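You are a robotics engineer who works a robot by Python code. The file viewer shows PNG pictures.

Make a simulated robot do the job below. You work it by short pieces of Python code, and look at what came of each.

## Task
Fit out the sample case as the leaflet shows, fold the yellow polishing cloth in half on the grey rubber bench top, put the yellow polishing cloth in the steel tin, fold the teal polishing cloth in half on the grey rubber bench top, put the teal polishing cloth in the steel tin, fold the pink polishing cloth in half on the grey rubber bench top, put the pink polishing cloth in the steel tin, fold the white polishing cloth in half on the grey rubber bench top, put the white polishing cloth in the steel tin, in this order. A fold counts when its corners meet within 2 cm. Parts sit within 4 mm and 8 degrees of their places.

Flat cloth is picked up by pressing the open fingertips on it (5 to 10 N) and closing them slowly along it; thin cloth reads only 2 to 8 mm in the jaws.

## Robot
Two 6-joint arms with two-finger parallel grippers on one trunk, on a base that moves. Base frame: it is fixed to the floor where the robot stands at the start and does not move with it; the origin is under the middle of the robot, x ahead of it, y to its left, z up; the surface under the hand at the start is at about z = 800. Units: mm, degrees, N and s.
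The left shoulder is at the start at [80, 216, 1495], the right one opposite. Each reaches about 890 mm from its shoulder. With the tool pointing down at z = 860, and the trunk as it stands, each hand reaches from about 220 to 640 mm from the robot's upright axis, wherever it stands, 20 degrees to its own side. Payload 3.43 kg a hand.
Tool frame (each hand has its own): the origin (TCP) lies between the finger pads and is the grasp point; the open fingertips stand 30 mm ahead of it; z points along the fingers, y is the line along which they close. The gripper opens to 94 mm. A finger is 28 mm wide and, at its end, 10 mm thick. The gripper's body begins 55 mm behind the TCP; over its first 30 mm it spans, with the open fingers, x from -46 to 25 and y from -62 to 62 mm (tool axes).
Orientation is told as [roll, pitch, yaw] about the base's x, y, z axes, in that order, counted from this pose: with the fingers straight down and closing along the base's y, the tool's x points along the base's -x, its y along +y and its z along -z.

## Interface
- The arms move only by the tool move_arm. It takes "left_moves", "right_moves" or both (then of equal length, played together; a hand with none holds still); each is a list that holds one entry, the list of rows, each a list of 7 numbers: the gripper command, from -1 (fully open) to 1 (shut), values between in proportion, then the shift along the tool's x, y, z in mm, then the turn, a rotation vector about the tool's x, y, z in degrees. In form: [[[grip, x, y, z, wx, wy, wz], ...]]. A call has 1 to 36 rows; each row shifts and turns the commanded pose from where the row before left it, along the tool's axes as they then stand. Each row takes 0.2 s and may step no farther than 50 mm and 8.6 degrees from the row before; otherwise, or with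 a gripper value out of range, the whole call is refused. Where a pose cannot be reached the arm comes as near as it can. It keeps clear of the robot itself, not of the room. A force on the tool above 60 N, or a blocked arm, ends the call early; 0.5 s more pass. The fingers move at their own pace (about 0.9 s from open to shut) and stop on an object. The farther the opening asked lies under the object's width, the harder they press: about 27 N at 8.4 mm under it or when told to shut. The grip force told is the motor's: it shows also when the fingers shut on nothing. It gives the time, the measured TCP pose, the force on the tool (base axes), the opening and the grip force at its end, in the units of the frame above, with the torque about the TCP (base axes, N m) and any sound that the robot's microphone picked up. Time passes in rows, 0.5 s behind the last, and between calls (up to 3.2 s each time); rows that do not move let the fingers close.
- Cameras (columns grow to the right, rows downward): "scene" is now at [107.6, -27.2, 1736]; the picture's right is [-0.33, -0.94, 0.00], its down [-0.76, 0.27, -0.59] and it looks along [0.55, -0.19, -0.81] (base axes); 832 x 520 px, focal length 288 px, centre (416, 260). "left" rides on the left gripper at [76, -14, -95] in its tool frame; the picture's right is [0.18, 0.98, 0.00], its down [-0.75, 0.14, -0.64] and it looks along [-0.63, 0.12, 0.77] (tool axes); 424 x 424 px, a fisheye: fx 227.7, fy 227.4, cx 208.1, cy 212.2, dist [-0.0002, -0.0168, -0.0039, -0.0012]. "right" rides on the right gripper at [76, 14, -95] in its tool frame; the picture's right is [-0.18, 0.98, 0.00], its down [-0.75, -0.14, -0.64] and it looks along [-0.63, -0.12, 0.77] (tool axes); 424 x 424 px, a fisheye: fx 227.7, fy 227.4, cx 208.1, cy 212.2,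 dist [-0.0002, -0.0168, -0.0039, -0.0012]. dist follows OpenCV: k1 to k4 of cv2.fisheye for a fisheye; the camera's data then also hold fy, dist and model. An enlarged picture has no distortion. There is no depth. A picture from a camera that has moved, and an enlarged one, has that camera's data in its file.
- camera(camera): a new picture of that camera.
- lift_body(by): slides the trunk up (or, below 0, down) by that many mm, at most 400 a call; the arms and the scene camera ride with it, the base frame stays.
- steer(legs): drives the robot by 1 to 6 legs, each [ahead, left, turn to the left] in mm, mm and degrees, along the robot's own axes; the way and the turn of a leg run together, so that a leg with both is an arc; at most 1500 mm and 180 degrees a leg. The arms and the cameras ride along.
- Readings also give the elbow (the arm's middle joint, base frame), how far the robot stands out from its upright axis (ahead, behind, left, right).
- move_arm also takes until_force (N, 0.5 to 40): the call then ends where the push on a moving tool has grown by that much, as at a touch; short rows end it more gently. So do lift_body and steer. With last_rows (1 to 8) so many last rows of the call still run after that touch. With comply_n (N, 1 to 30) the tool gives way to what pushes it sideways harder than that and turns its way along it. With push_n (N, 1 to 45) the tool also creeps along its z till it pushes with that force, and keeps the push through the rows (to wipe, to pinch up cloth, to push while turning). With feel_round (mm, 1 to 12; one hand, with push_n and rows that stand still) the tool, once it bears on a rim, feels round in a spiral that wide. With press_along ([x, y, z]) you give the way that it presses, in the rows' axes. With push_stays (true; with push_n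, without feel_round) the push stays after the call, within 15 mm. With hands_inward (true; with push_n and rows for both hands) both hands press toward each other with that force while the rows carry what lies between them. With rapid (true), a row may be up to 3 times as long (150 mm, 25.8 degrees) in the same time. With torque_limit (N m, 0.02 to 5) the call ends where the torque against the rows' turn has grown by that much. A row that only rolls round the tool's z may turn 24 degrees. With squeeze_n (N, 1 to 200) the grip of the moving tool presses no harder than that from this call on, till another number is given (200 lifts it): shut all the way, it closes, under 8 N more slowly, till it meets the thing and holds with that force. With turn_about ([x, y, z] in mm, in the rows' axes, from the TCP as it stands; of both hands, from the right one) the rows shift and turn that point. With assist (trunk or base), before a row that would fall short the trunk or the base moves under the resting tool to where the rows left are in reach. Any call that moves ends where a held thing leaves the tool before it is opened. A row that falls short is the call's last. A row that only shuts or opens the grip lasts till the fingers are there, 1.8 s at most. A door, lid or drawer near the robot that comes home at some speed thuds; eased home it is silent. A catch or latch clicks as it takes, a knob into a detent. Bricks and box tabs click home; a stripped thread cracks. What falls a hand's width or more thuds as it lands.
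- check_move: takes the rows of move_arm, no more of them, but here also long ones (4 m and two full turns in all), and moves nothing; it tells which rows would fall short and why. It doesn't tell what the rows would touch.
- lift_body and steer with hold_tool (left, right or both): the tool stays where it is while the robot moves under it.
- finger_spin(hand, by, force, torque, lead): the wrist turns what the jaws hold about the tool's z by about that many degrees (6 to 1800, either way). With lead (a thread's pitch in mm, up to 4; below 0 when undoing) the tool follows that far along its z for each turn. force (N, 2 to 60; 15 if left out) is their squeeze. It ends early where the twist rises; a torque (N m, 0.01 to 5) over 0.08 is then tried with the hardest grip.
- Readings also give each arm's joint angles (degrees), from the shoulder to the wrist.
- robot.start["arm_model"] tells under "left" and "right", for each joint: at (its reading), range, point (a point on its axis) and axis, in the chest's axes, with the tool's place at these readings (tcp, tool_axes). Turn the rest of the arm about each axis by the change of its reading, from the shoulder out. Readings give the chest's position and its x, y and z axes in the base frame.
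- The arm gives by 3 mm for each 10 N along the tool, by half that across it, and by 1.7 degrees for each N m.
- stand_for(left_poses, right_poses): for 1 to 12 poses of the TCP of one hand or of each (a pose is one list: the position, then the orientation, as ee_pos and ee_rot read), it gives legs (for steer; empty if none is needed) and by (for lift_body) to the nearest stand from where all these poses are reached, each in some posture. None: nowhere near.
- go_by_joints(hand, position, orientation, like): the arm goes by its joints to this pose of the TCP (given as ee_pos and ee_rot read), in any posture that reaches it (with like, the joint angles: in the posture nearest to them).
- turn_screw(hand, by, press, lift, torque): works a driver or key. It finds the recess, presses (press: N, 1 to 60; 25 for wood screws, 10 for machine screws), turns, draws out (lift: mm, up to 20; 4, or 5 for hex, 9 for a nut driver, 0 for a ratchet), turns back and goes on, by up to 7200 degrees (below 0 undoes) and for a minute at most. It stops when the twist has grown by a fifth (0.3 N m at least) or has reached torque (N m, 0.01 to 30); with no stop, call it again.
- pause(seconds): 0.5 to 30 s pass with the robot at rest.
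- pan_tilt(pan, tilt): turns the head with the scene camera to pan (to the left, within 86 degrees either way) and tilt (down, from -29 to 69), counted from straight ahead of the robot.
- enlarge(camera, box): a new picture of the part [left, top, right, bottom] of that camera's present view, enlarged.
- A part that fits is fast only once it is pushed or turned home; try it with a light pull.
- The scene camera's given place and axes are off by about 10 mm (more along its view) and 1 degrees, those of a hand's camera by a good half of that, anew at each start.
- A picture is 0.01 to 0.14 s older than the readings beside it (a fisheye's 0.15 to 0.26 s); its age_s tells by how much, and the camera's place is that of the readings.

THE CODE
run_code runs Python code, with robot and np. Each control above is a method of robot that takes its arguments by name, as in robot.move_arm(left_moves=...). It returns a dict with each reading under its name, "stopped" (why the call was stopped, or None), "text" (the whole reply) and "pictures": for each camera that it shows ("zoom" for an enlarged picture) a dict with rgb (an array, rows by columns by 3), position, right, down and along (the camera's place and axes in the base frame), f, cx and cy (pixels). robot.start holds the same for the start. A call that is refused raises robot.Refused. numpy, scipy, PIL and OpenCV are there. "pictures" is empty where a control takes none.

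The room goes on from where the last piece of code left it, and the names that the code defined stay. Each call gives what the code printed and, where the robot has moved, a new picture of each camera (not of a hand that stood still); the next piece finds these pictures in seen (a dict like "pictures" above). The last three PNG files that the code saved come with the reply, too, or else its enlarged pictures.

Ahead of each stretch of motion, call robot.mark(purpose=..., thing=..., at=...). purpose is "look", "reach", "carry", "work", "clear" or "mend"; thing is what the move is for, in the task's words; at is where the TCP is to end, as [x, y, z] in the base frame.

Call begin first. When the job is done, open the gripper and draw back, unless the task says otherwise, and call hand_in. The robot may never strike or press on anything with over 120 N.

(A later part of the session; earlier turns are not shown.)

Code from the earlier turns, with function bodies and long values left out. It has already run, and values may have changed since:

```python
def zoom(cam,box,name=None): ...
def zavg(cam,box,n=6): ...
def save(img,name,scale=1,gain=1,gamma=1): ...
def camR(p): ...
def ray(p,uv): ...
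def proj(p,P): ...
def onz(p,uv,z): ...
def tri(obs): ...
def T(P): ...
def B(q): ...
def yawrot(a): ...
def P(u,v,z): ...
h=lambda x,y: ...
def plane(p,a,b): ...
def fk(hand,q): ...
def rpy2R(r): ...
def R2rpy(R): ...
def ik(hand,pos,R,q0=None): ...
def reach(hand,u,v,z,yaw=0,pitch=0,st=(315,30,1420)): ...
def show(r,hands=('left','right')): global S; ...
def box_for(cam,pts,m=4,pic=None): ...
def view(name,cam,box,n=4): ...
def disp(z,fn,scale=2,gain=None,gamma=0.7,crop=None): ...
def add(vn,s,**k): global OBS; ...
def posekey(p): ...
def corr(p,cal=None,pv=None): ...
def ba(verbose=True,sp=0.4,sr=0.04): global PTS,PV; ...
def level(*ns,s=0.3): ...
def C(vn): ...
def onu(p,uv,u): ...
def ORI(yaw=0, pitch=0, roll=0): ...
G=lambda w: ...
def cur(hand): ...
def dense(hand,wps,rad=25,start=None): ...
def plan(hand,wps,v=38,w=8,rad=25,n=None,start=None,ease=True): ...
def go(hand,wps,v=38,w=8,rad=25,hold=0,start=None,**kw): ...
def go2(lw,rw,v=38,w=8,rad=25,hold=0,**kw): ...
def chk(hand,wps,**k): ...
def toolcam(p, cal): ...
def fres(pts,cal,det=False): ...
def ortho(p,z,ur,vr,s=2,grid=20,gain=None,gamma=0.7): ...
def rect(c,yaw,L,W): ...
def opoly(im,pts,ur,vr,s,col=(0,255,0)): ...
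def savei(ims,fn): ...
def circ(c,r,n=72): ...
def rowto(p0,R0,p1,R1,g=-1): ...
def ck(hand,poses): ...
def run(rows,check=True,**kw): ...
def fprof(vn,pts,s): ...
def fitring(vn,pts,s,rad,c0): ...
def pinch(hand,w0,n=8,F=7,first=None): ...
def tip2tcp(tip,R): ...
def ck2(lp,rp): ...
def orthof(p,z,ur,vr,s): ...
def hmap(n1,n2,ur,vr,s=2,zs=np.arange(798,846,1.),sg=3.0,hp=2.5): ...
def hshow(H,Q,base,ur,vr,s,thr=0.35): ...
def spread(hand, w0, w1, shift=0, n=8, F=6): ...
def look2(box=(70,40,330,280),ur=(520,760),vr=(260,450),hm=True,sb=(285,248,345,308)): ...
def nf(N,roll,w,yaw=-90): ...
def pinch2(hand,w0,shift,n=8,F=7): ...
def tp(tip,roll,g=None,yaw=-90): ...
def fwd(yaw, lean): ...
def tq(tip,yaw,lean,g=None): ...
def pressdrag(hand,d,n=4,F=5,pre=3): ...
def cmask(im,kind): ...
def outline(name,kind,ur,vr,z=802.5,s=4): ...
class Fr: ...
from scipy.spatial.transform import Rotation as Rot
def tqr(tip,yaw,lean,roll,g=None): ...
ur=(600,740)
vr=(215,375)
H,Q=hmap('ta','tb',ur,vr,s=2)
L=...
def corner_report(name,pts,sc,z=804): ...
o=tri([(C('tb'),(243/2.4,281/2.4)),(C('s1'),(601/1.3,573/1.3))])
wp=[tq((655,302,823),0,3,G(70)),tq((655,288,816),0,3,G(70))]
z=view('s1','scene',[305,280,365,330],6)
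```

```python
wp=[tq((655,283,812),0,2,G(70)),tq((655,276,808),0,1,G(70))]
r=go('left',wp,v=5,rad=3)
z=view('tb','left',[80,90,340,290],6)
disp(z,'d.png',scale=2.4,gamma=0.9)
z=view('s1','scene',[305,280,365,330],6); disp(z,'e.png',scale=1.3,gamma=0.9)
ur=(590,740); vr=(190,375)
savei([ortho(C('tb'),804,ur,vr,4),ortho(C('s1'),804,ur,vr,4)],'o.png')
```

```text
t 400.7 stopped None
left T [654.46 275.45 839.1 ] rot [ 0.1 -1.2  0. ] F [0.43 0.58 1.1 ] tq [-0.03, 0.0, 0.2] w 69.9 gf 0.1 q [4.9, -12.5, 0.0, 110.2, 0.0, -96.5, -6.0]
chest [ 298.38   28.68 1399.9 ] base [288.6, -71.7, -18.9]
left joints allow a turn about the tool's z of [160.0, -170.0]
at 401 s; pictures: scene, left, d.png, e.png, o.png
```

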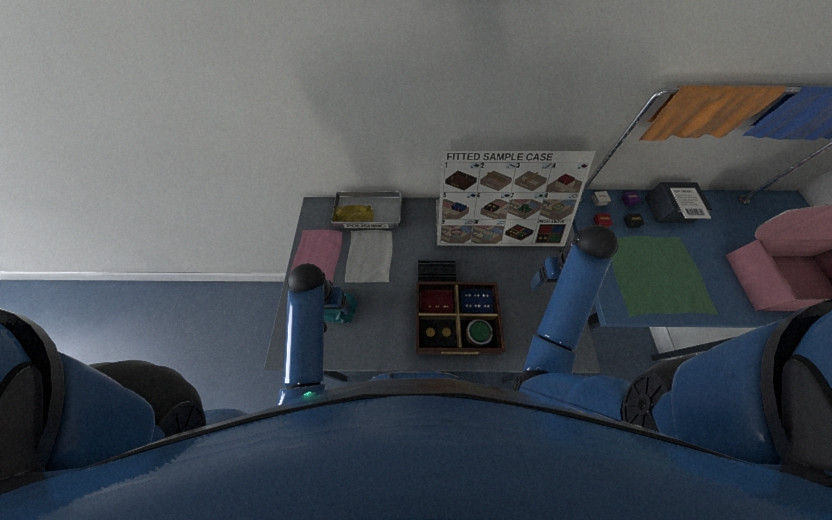

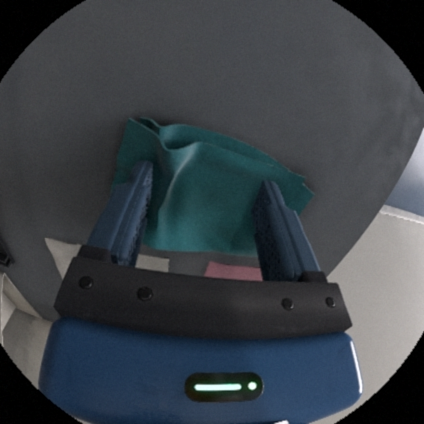

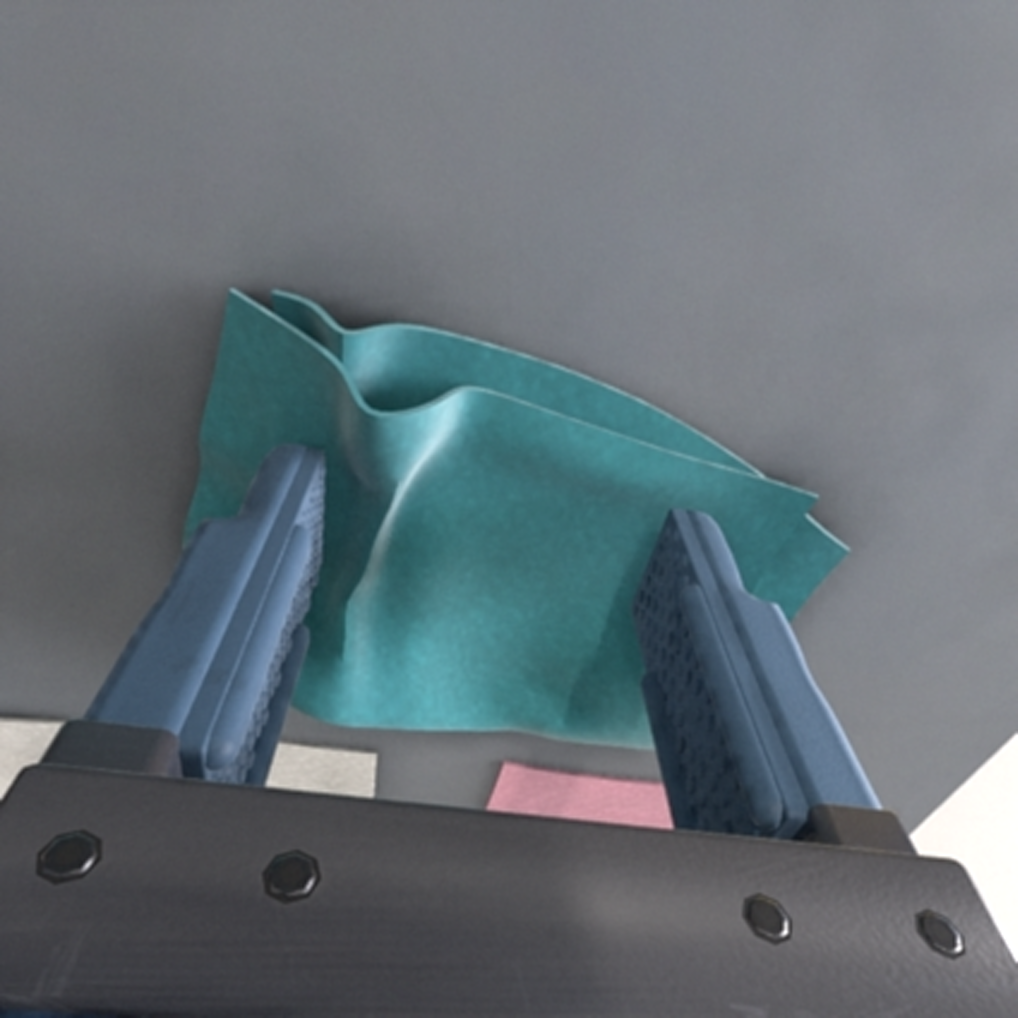

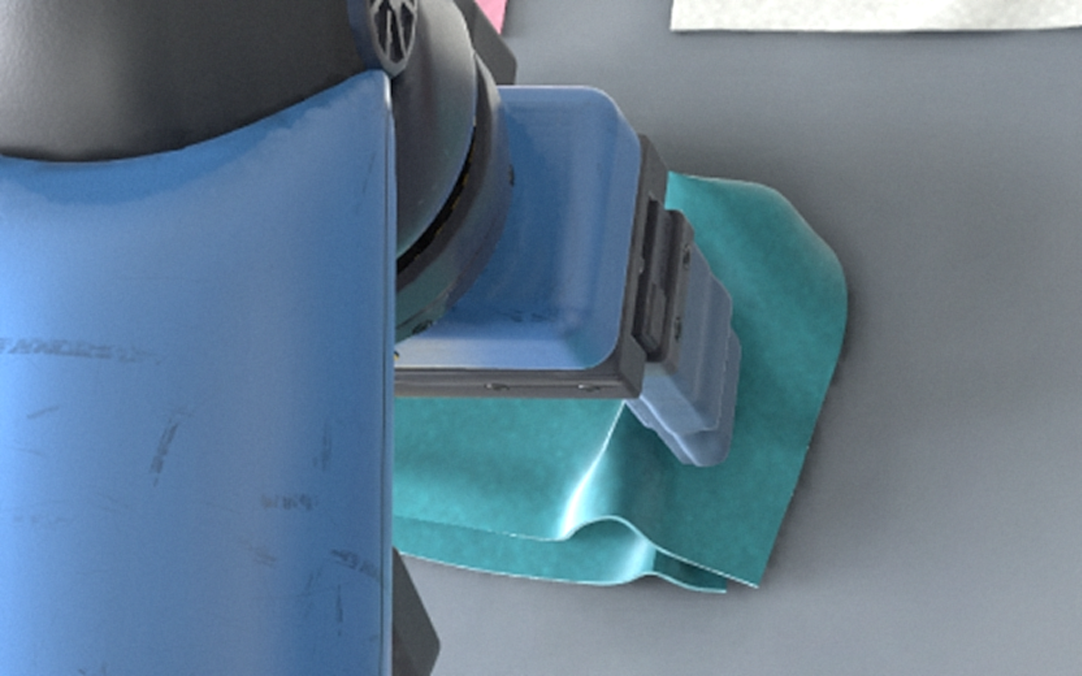

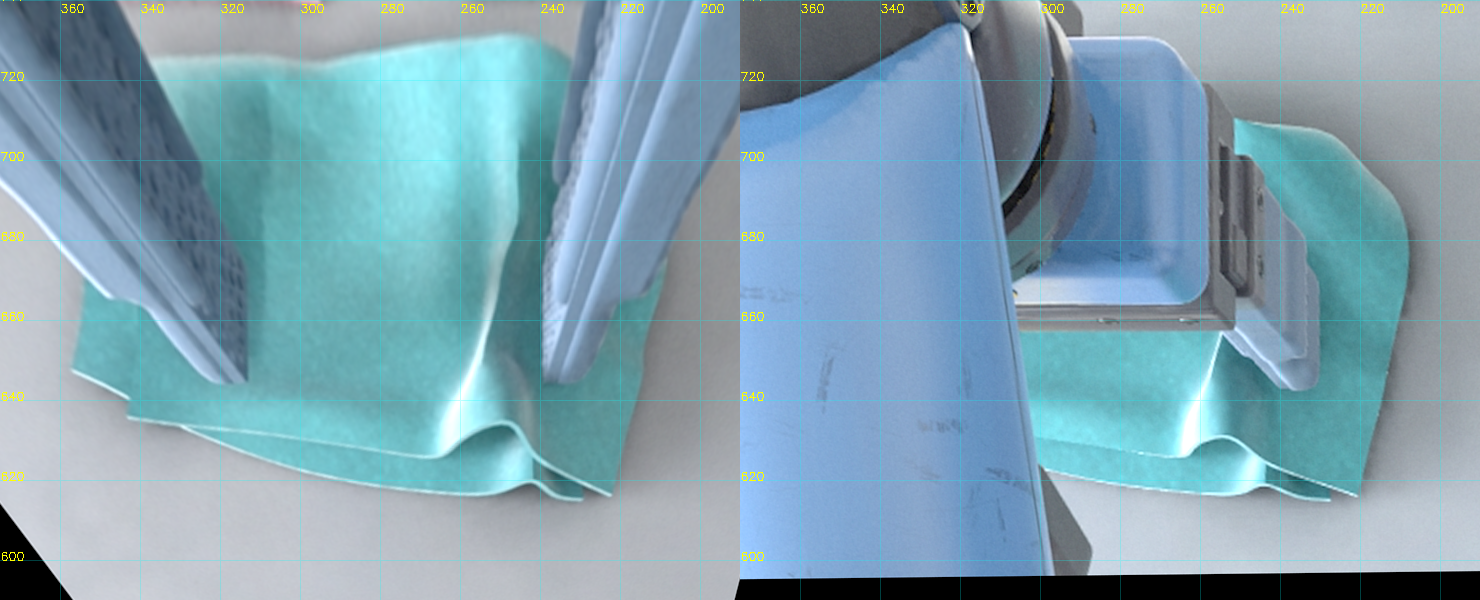

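```python
r=spread('left',70,84,shift=9.5,n=6,F=6)
wp=[tq((655,285,822),0,2,G(84)),tq((662,288,858),0,8,G(70))]
r=go('left',wp,v=18,rad=8,hold=1)
z=view('tb','left',[80,40,350,260],6)
disp(z,'d.png',scale=2.4,gamma=0.9)
z=view('s1','scene',[305,280,365,330],6); disp(z,'e.png',scale=1.3,gamma=0.9)
savei([ortho(C('tb'),804,ur,vr,4),ortho(C('s1'),804,ur,vr,4)],'o.png')
```

```text
t 404.0 stopped None
left T [654.01 284.86 835.2 ] rot [-0.1 -1.2  0.2] F [0.47 0.17 0.1 ] tq [0.09, 0.04, 0.15] w 74.2 gf 0.0 q [6.9, -12.3, 0.0, 109.4, 0.3, -95.9, -7.8]
chest [ 298.56   29.07 1399.8 ] base [288.5, -71.6, -18.9]
left joints allow a turn about the tool's z of [160.0, -180.0]
t 405.4 stopped None
left T [657.76 287.72 888.2 ] rot [ 0.1 -7.9 -0.2] F [ 0.94  0.34 -1.9 ] tq [0.15, 0.04, -0.2] w 70.0 gf 0.1 q [8.1, -14.8, 0.0, 120.6, 1.2, -98.1, -9.2]
chest [ 298.44   28.81 1399.9 ] base [288.6, -71.7, -18.9]
left joints allow a turn about the tool's z of [160.0, -180.0]
at 405 s; pictures: scene, left, d.png, e.png, o.png
```

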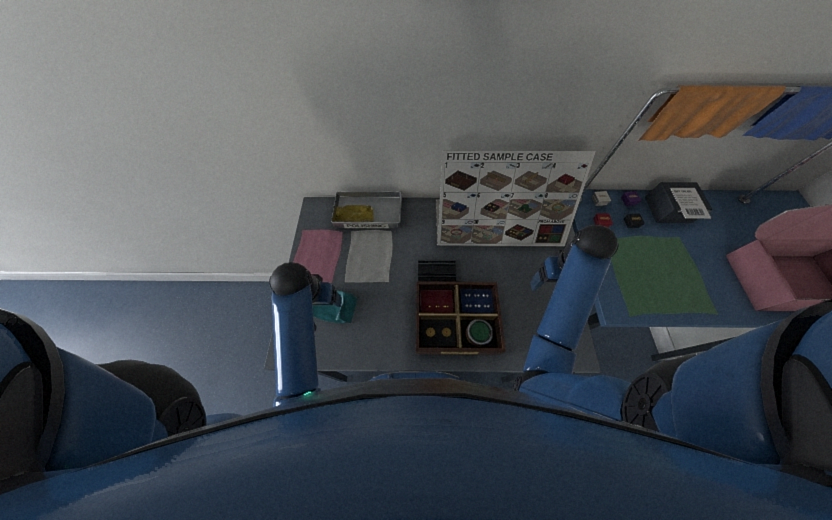

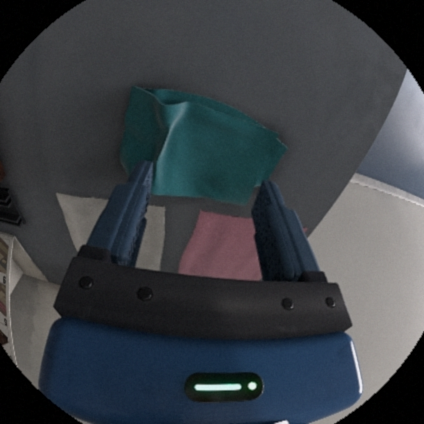

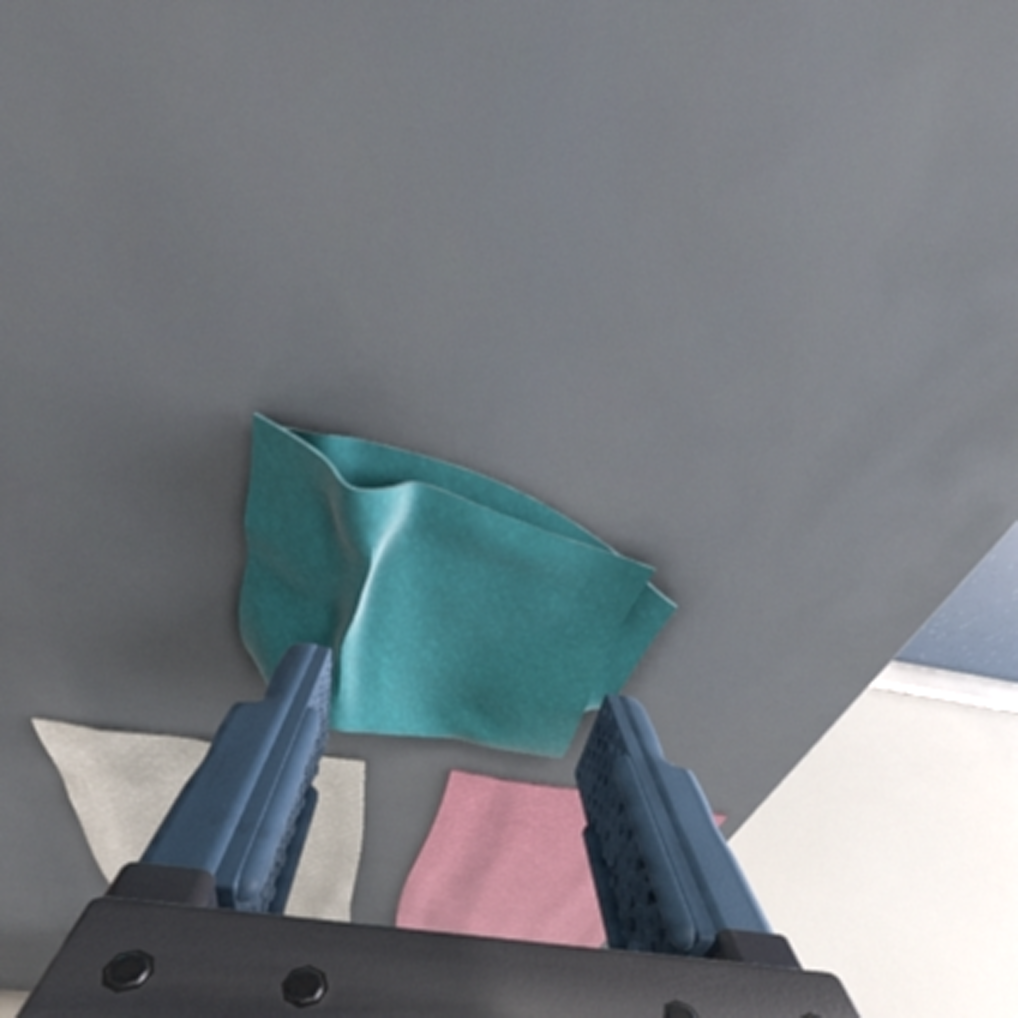

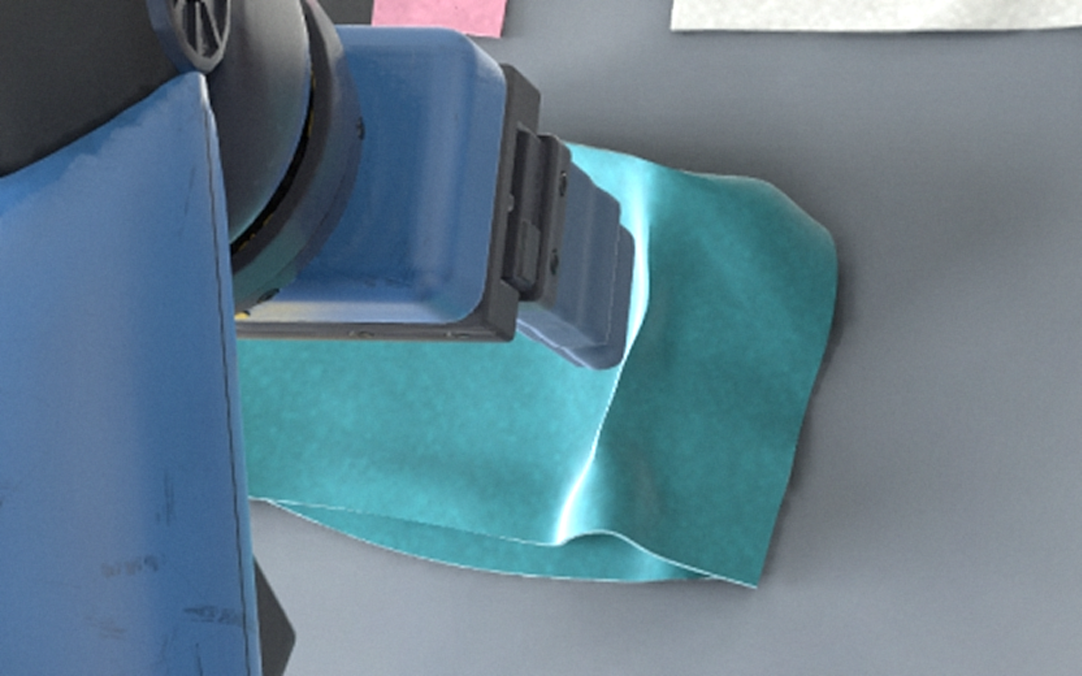

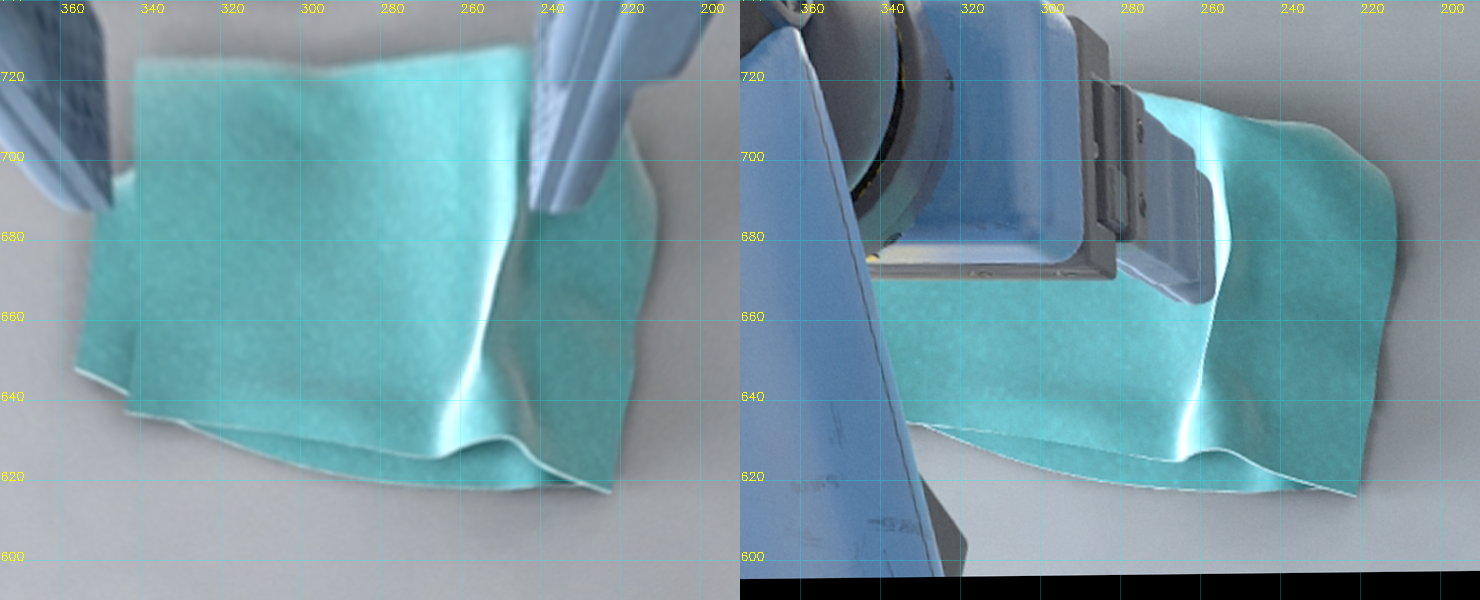

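```python
wp=[tq((655,305,846),-50,3,G(20)),tq((650,316,828),-90,0,G(0))]
print(ck('left',[(w[0],w[1]) for w in wp]))
robot.mark(purpose='mend',thing='teal polishing cloth',at=[float(x) for x in B(wp[-1][0])])
r=go('left',wp,v=16,rad=8)
z=view('tc','left',[110,50,370,270],6)
disp(z,'d.png',scale=2.4,gamma=0.9)
z=view('s1','scene',[295,280,365,330],6); disp(z,'e.png',scale=1.3,gamma=0.9)
savei([ortho(C('tc'),804,ur,vr,4),ortho(C('s1'),804,ur,vr,4)],'o.png')
```

```text
every row is in reach
t 408.4 stopped None
left T [650.69 316.22 857.4 ] rot [  0.    0.2 -90.1] F [ 1.84 -0.08 -0.2 ] tq [0.16, 0.21, 0.11] w 0.0 gf 21.3 q [13.0, -11.1, 0.0, 112.3, -0.2, -101.1, -104.2]
chest [ 298.35   28.78 1399.9 ] base [288.6, -71.7, -18.9]
left joints allow a turn about the tool's z of [60.0, -270.0]
at 408 s; pictures: scene, left, d.png, e.png, o.png
```

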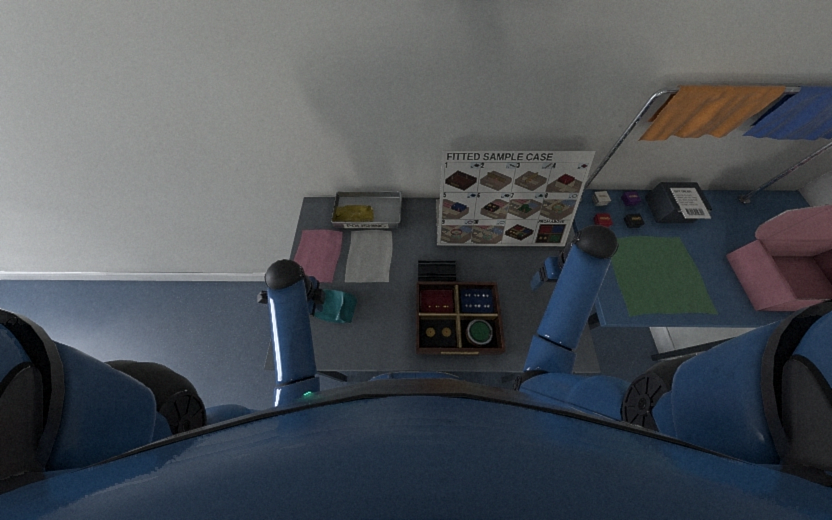

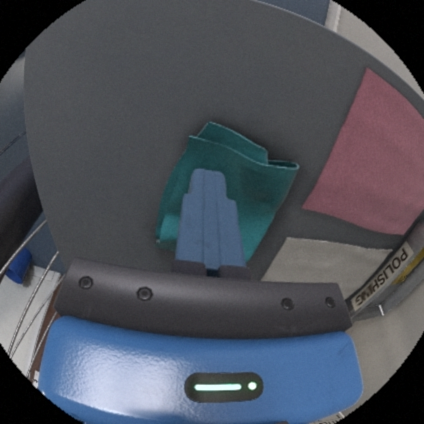

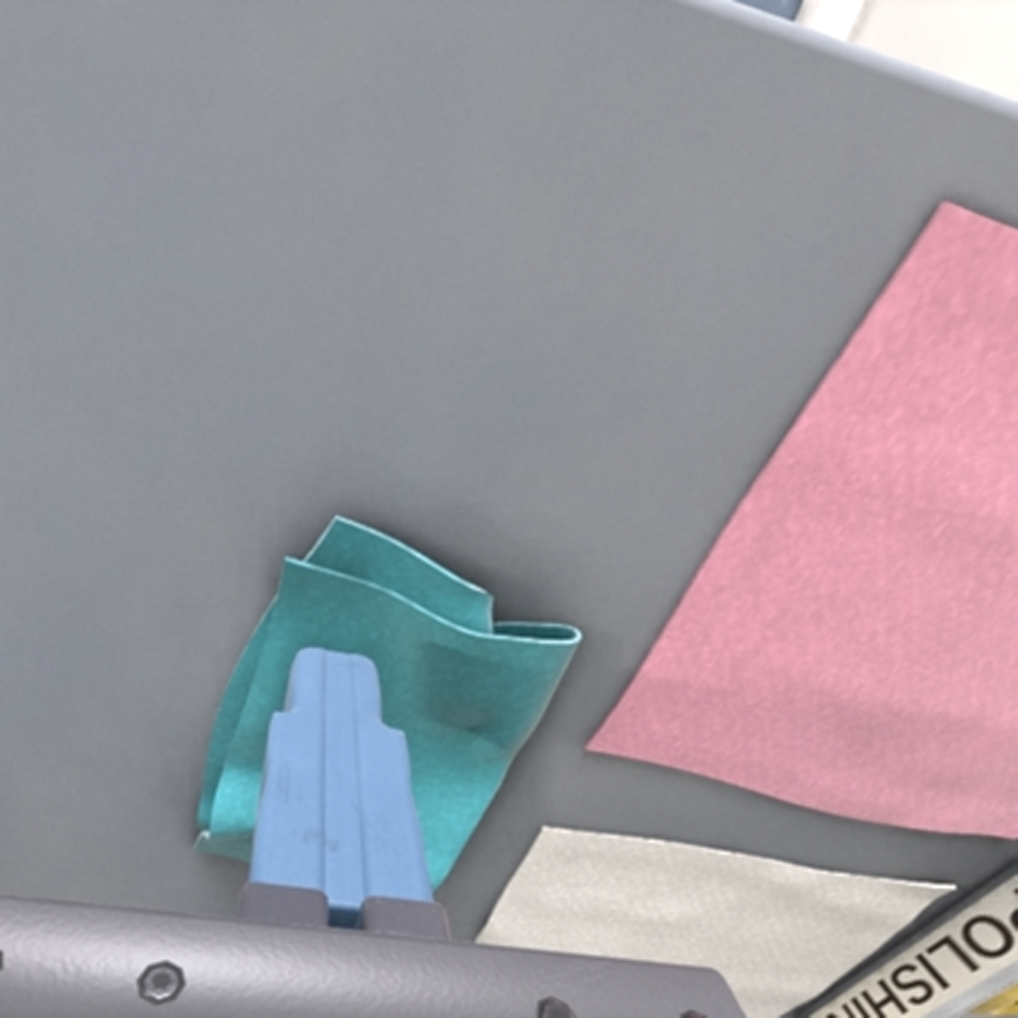

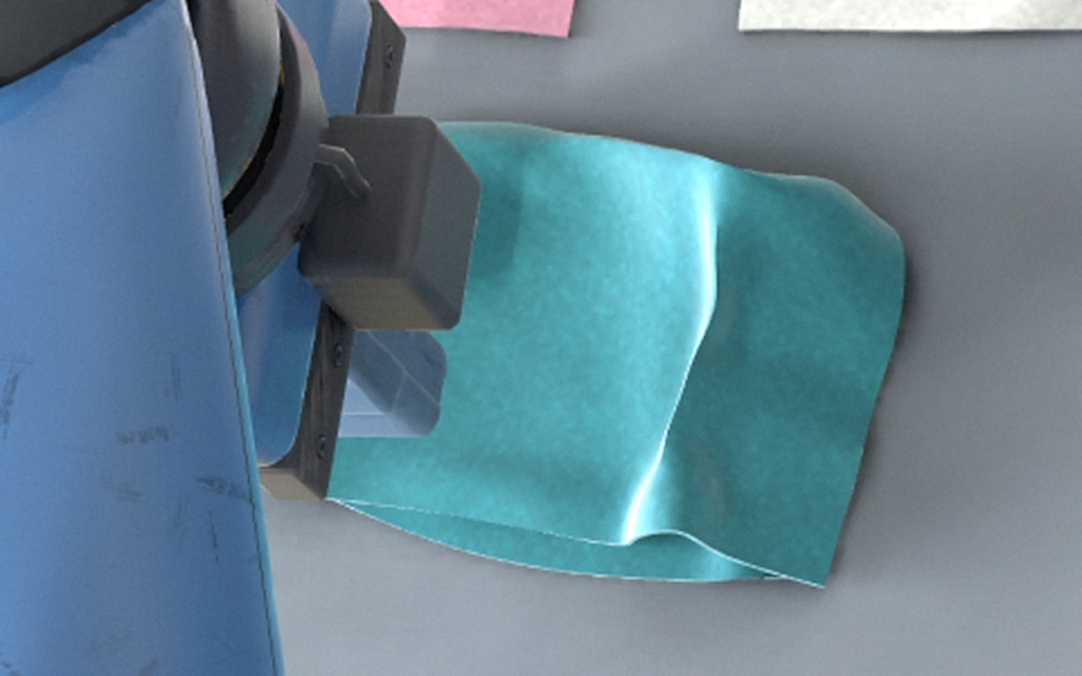

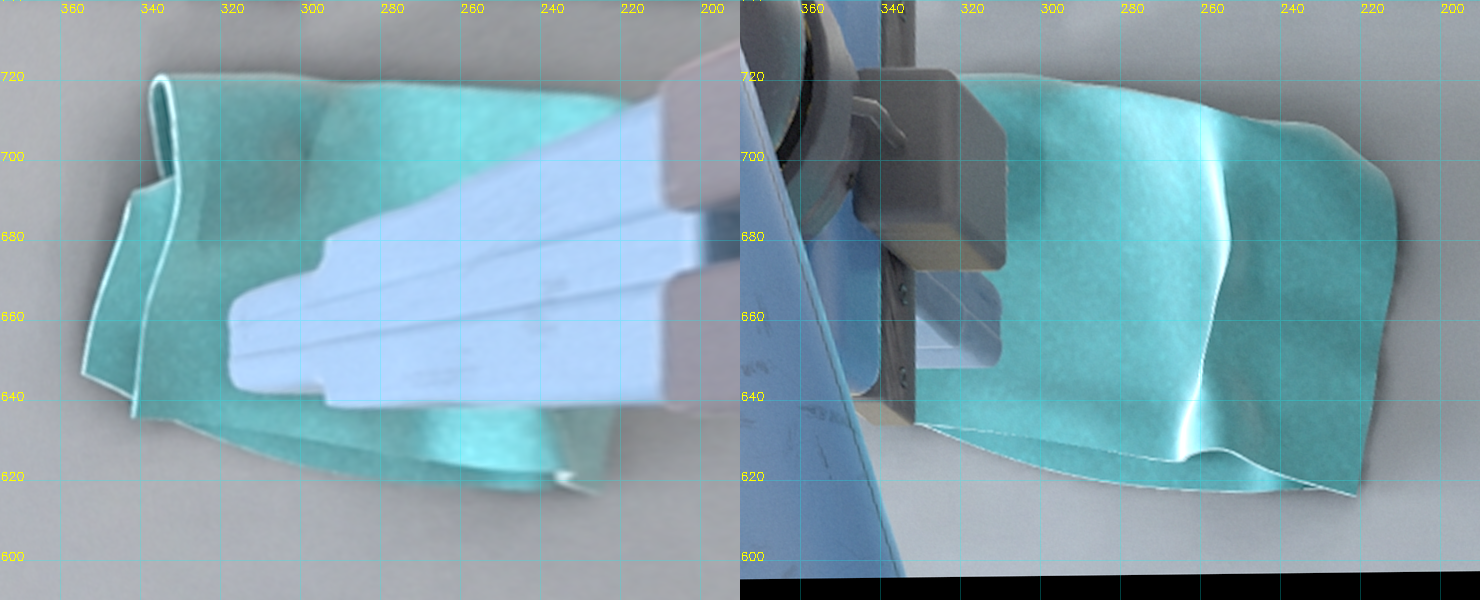

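```python
r=go('left',[tq((648,316,811),-90,0,G(0))],v=14)
r=pressdrag('left',[0,15,0],n=5,F=5,pre=3)
z=view('tc','left',[110,70,370,290],6)
disp(z,'d.png',scale=2.4,gamma=0.9)
z=view('s1','scene',[295,280,365,330],6); disp(z,'e.png',scale=1.3,gamma=0.9)
savei([ortho(C('tc'),804,ur,vr,4),ortho(C('s1'),804,ur,vr,4)],'o.png')
```

```text
t 409.4 stopped None
left T [648.48 316.16 841.6 ] rot [  0.    0.2 -89.9] F [ 0.07 -0.19  0.2 ] tq [0.08, 0.03, 0.0] w 0.0 gf 20.9 q [13.1, -11.6, 0.0, 109.9, -0.2, -98.2, -104.1]
chest [ 298.54   28.85 1399.9 ] base [288.6, -71.7, -18.9]
left joints allow a turn about the tool's z of [60.0, -270.0]
t 411.4 stopped None
left T [648.39 329.85 832.6 ] rot [  0.1   0.2 -90. ] F [ 2.29 -3.96  3.7 ] tq [0.21, 0.01, -0.1] w 0.0 gf 21.6 q [15.9, -11.0, 0.0, 107.7, -0.1, -96.6, -107.0]
chest [ 297.99   28.01 1400.  ] base [288.5, -71.7, -18.9]
left joints allow a turn about the tool's z of [60.0, -280.0]
at 411 s; pictures: scene, left, d.png, e.png, o.png
```

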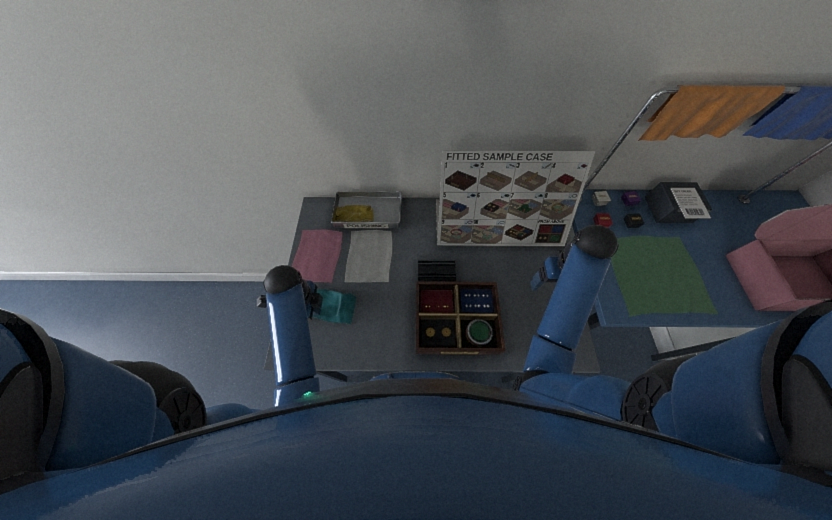

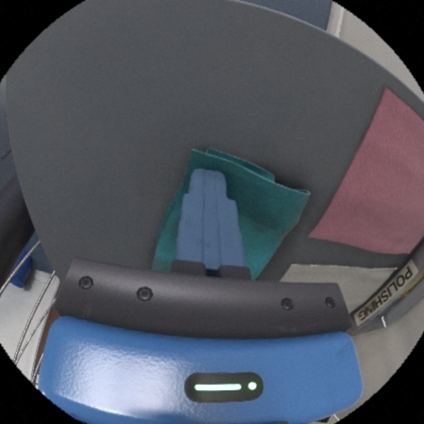

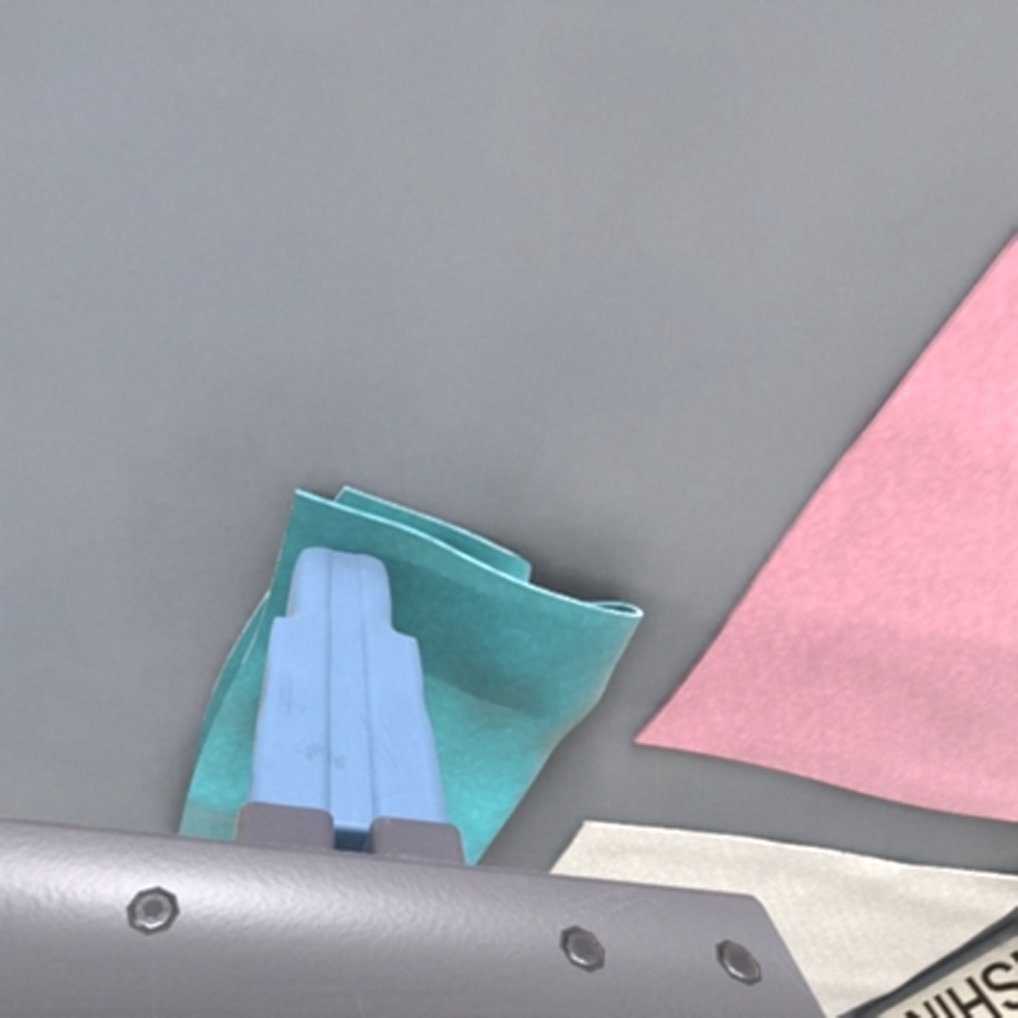

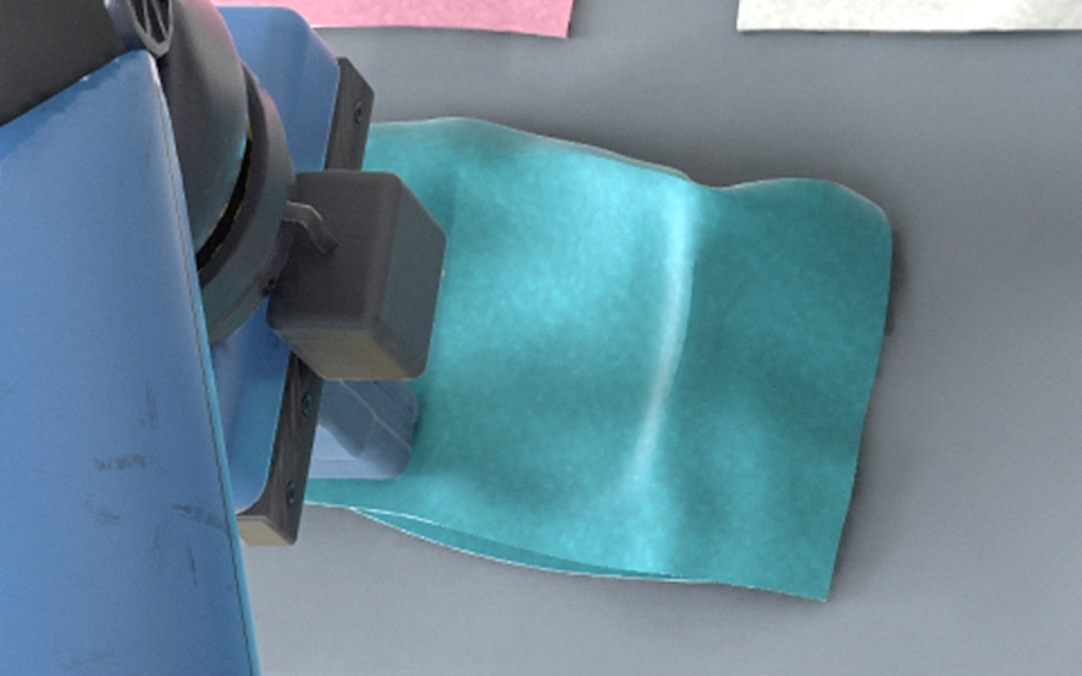

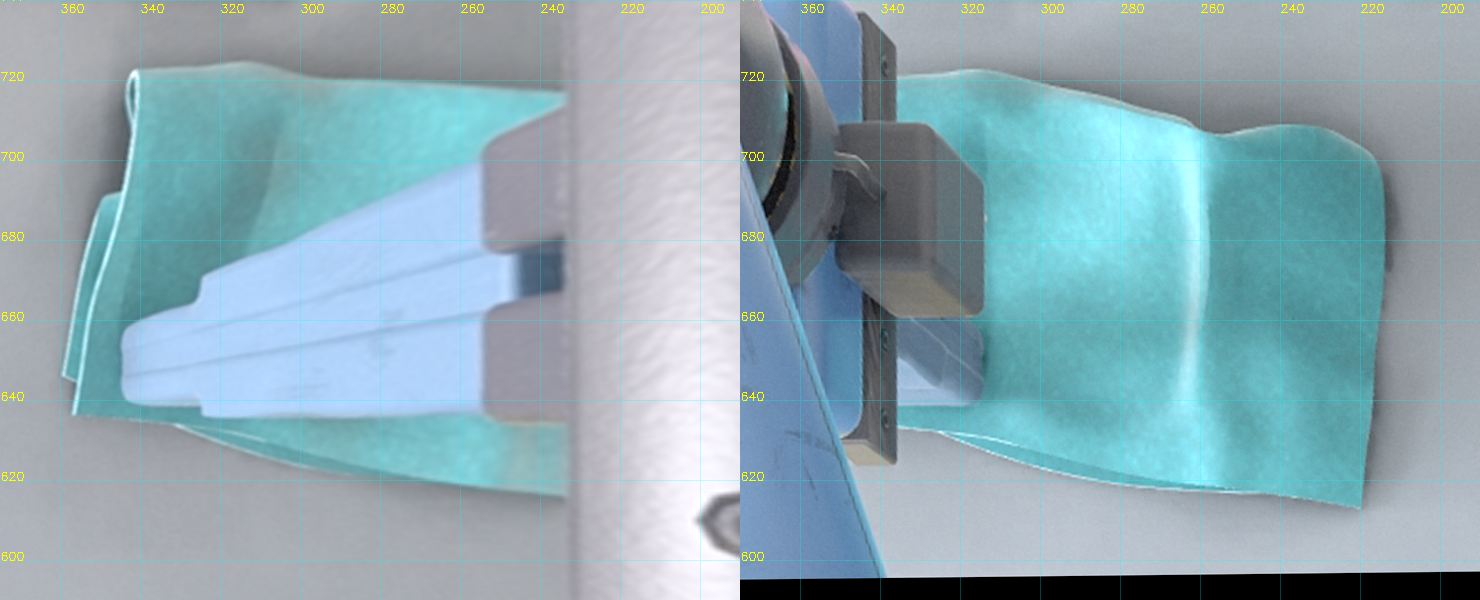

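```python
def tqa(tip,ang,yaw,lean,g=None):
    # tool turned by yaw (+ang), leaning by lean along the direction ang (table frame)
    R=Rot.from_euler('z',ang,degrees=True).as_matrix()@fwd(yaw,lean)
    return (tip2tcp(tip,R),R,g)
wp=[tqa((650,330,820),0,-90,0,G(0)),tqa((680,305,838),-4,-90,0,G(24)),tqa((708,281,830),-7,-90,-3,G(24))]
print(ck('left',[(w[0],w[1]) for w in wp]+[tqa((708,281,803),-7,-90,-4)[:2]]))
robot.mark(purpose='reach',thing='teal polishing cloth',at=[float(x) for x in B(wp[-1][0])])
r=go('left',wp,v=16,rad=8)
z=view('tc','left',[60,50,320,270],6)
disp(z,'d.png',scale=2.4,gamma=0.9)
z=view('s1','scene',[295,280,365,330],6); disp(z,'e.png',scale=1.3,gamma=0.9)
savei([ortho(C('tc'),806,ur,vr,4),ortho(C('s1'),806,ur,vr,4)],'o.png')
```

```text
every row is in reach
t 413.4 stopped None
left T [709.5  282.39 857.8 ] rot [ -3.   -0.1 -96.9] F [ 0.41  0.04 -0.7 ] tq [0.1, 0.1, 0.0] w 23.8 gf 0.1 q [4.7, -1.2, 0.0, 102.5, -0.6, -104.2, -102.9]
chest [ 298.38   28.68 1399.9 ] base [288.6, -71.7, -18.9]
left joints allow a turn about the tool's z of [70.0, -270.0]
at 413 s; pictures: scene, left, d.png, e.png, o.png
```

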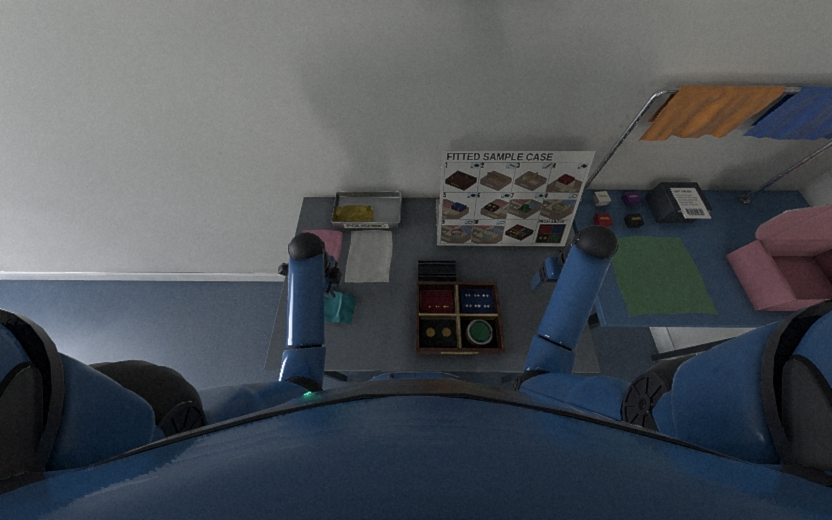

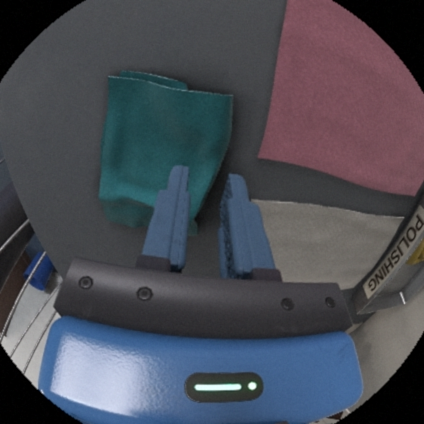

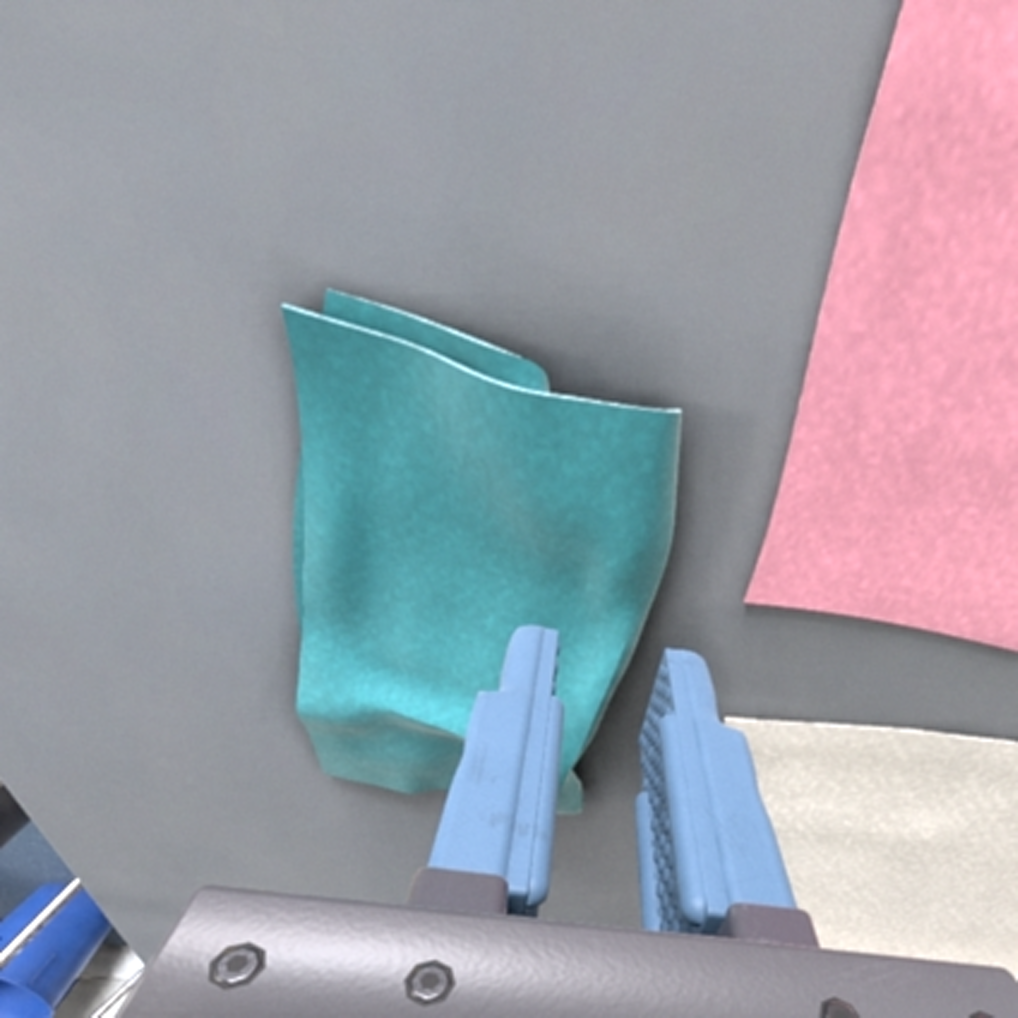

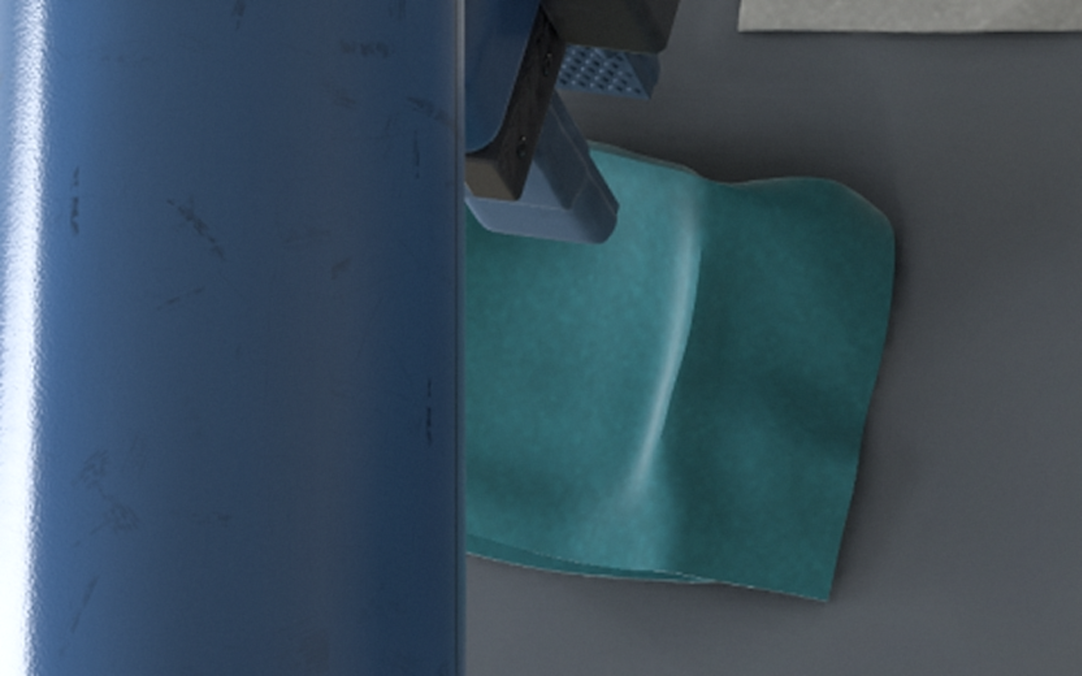

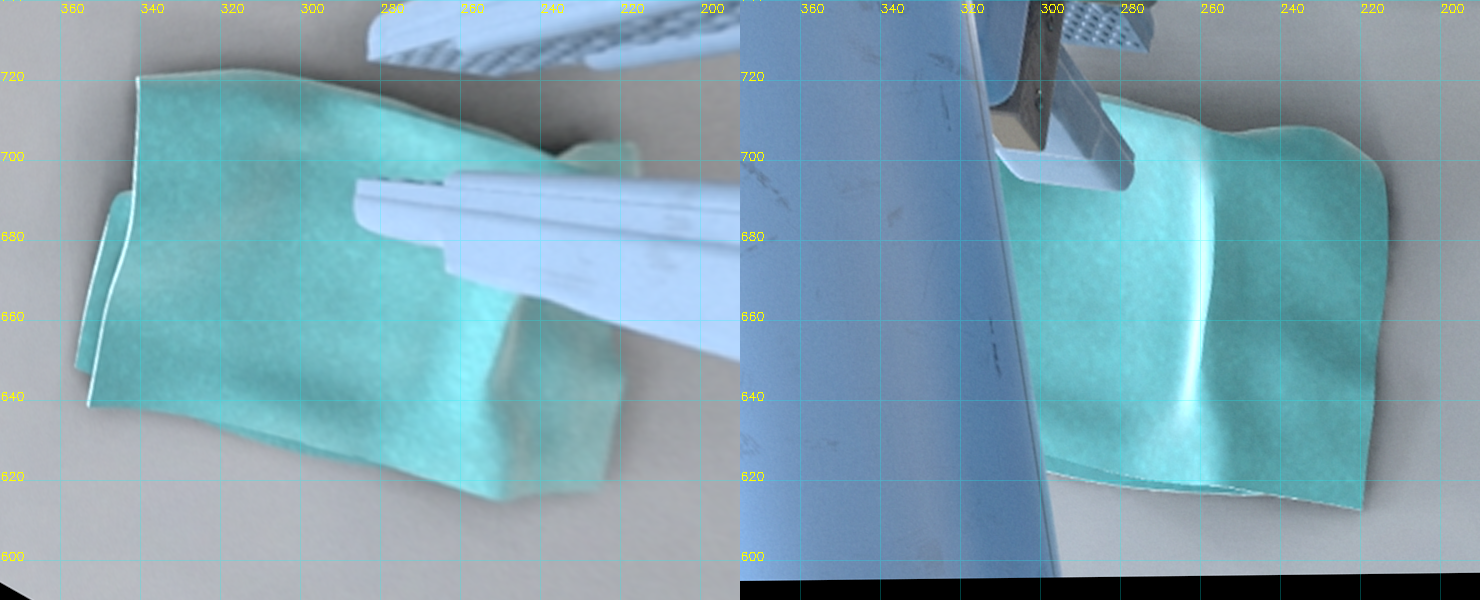

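```python
r=go('left',[tqa((709,281,810),-10,-90,-3,G(24))],v=14)
r=pinch2('left',24,-9,n=7,F=7)
z=view('tc','left',[60,50,320,270],6)
disp(z,'d.png',scale=2.0,gamma=0.9)
wp=[tqa((699,283,822),-10,-90,-1),tqa((688,285,852),-10,-90,2),tqa((668,288,885),-9,-90,5),tqa((660,289,910),-8,-90,8)]
print(ck('left',[(w[0],w[1]) for w in wp]))
```

```text
t 414.3 stopped None
left T [710.2  281.05 839.6 ] rot [  -3.1   -0.1 -100.1] F [-0.11  0.6   0.  ] tq [0.05, 0.06, 0.03] w 23.8 gf 0.0 q [4.4, -1.3, 0.0, 99.3, -0.7, -101.0, -105.8]
chest [ 298.57   28.75 1399.9 ] base [288.6, -71.7, -18.9]
left joints allow a turn about the tool's z of [60.0, -270.0]
t 416.8 stopped None
left T [702.64 282.24 831.9 ] rot [  -2.6    0.1 -100.2] F [ 5.26 -0.43  4.8 ] tq [-0.16, 0.04, 0.02] w 2.5 gf 14.5 q [4.8, -2.8, 0.0, 99.5, -0.8, -99.2, -106.2]
chest [ 298.74   28.28 1399.9 ] base [288.6, -71.7, -18.9]
left joints allow a turn about the tool's z of [60.0, -270.0]
every row is in reach
at 417 s; pictures: scene, left, d.png
```

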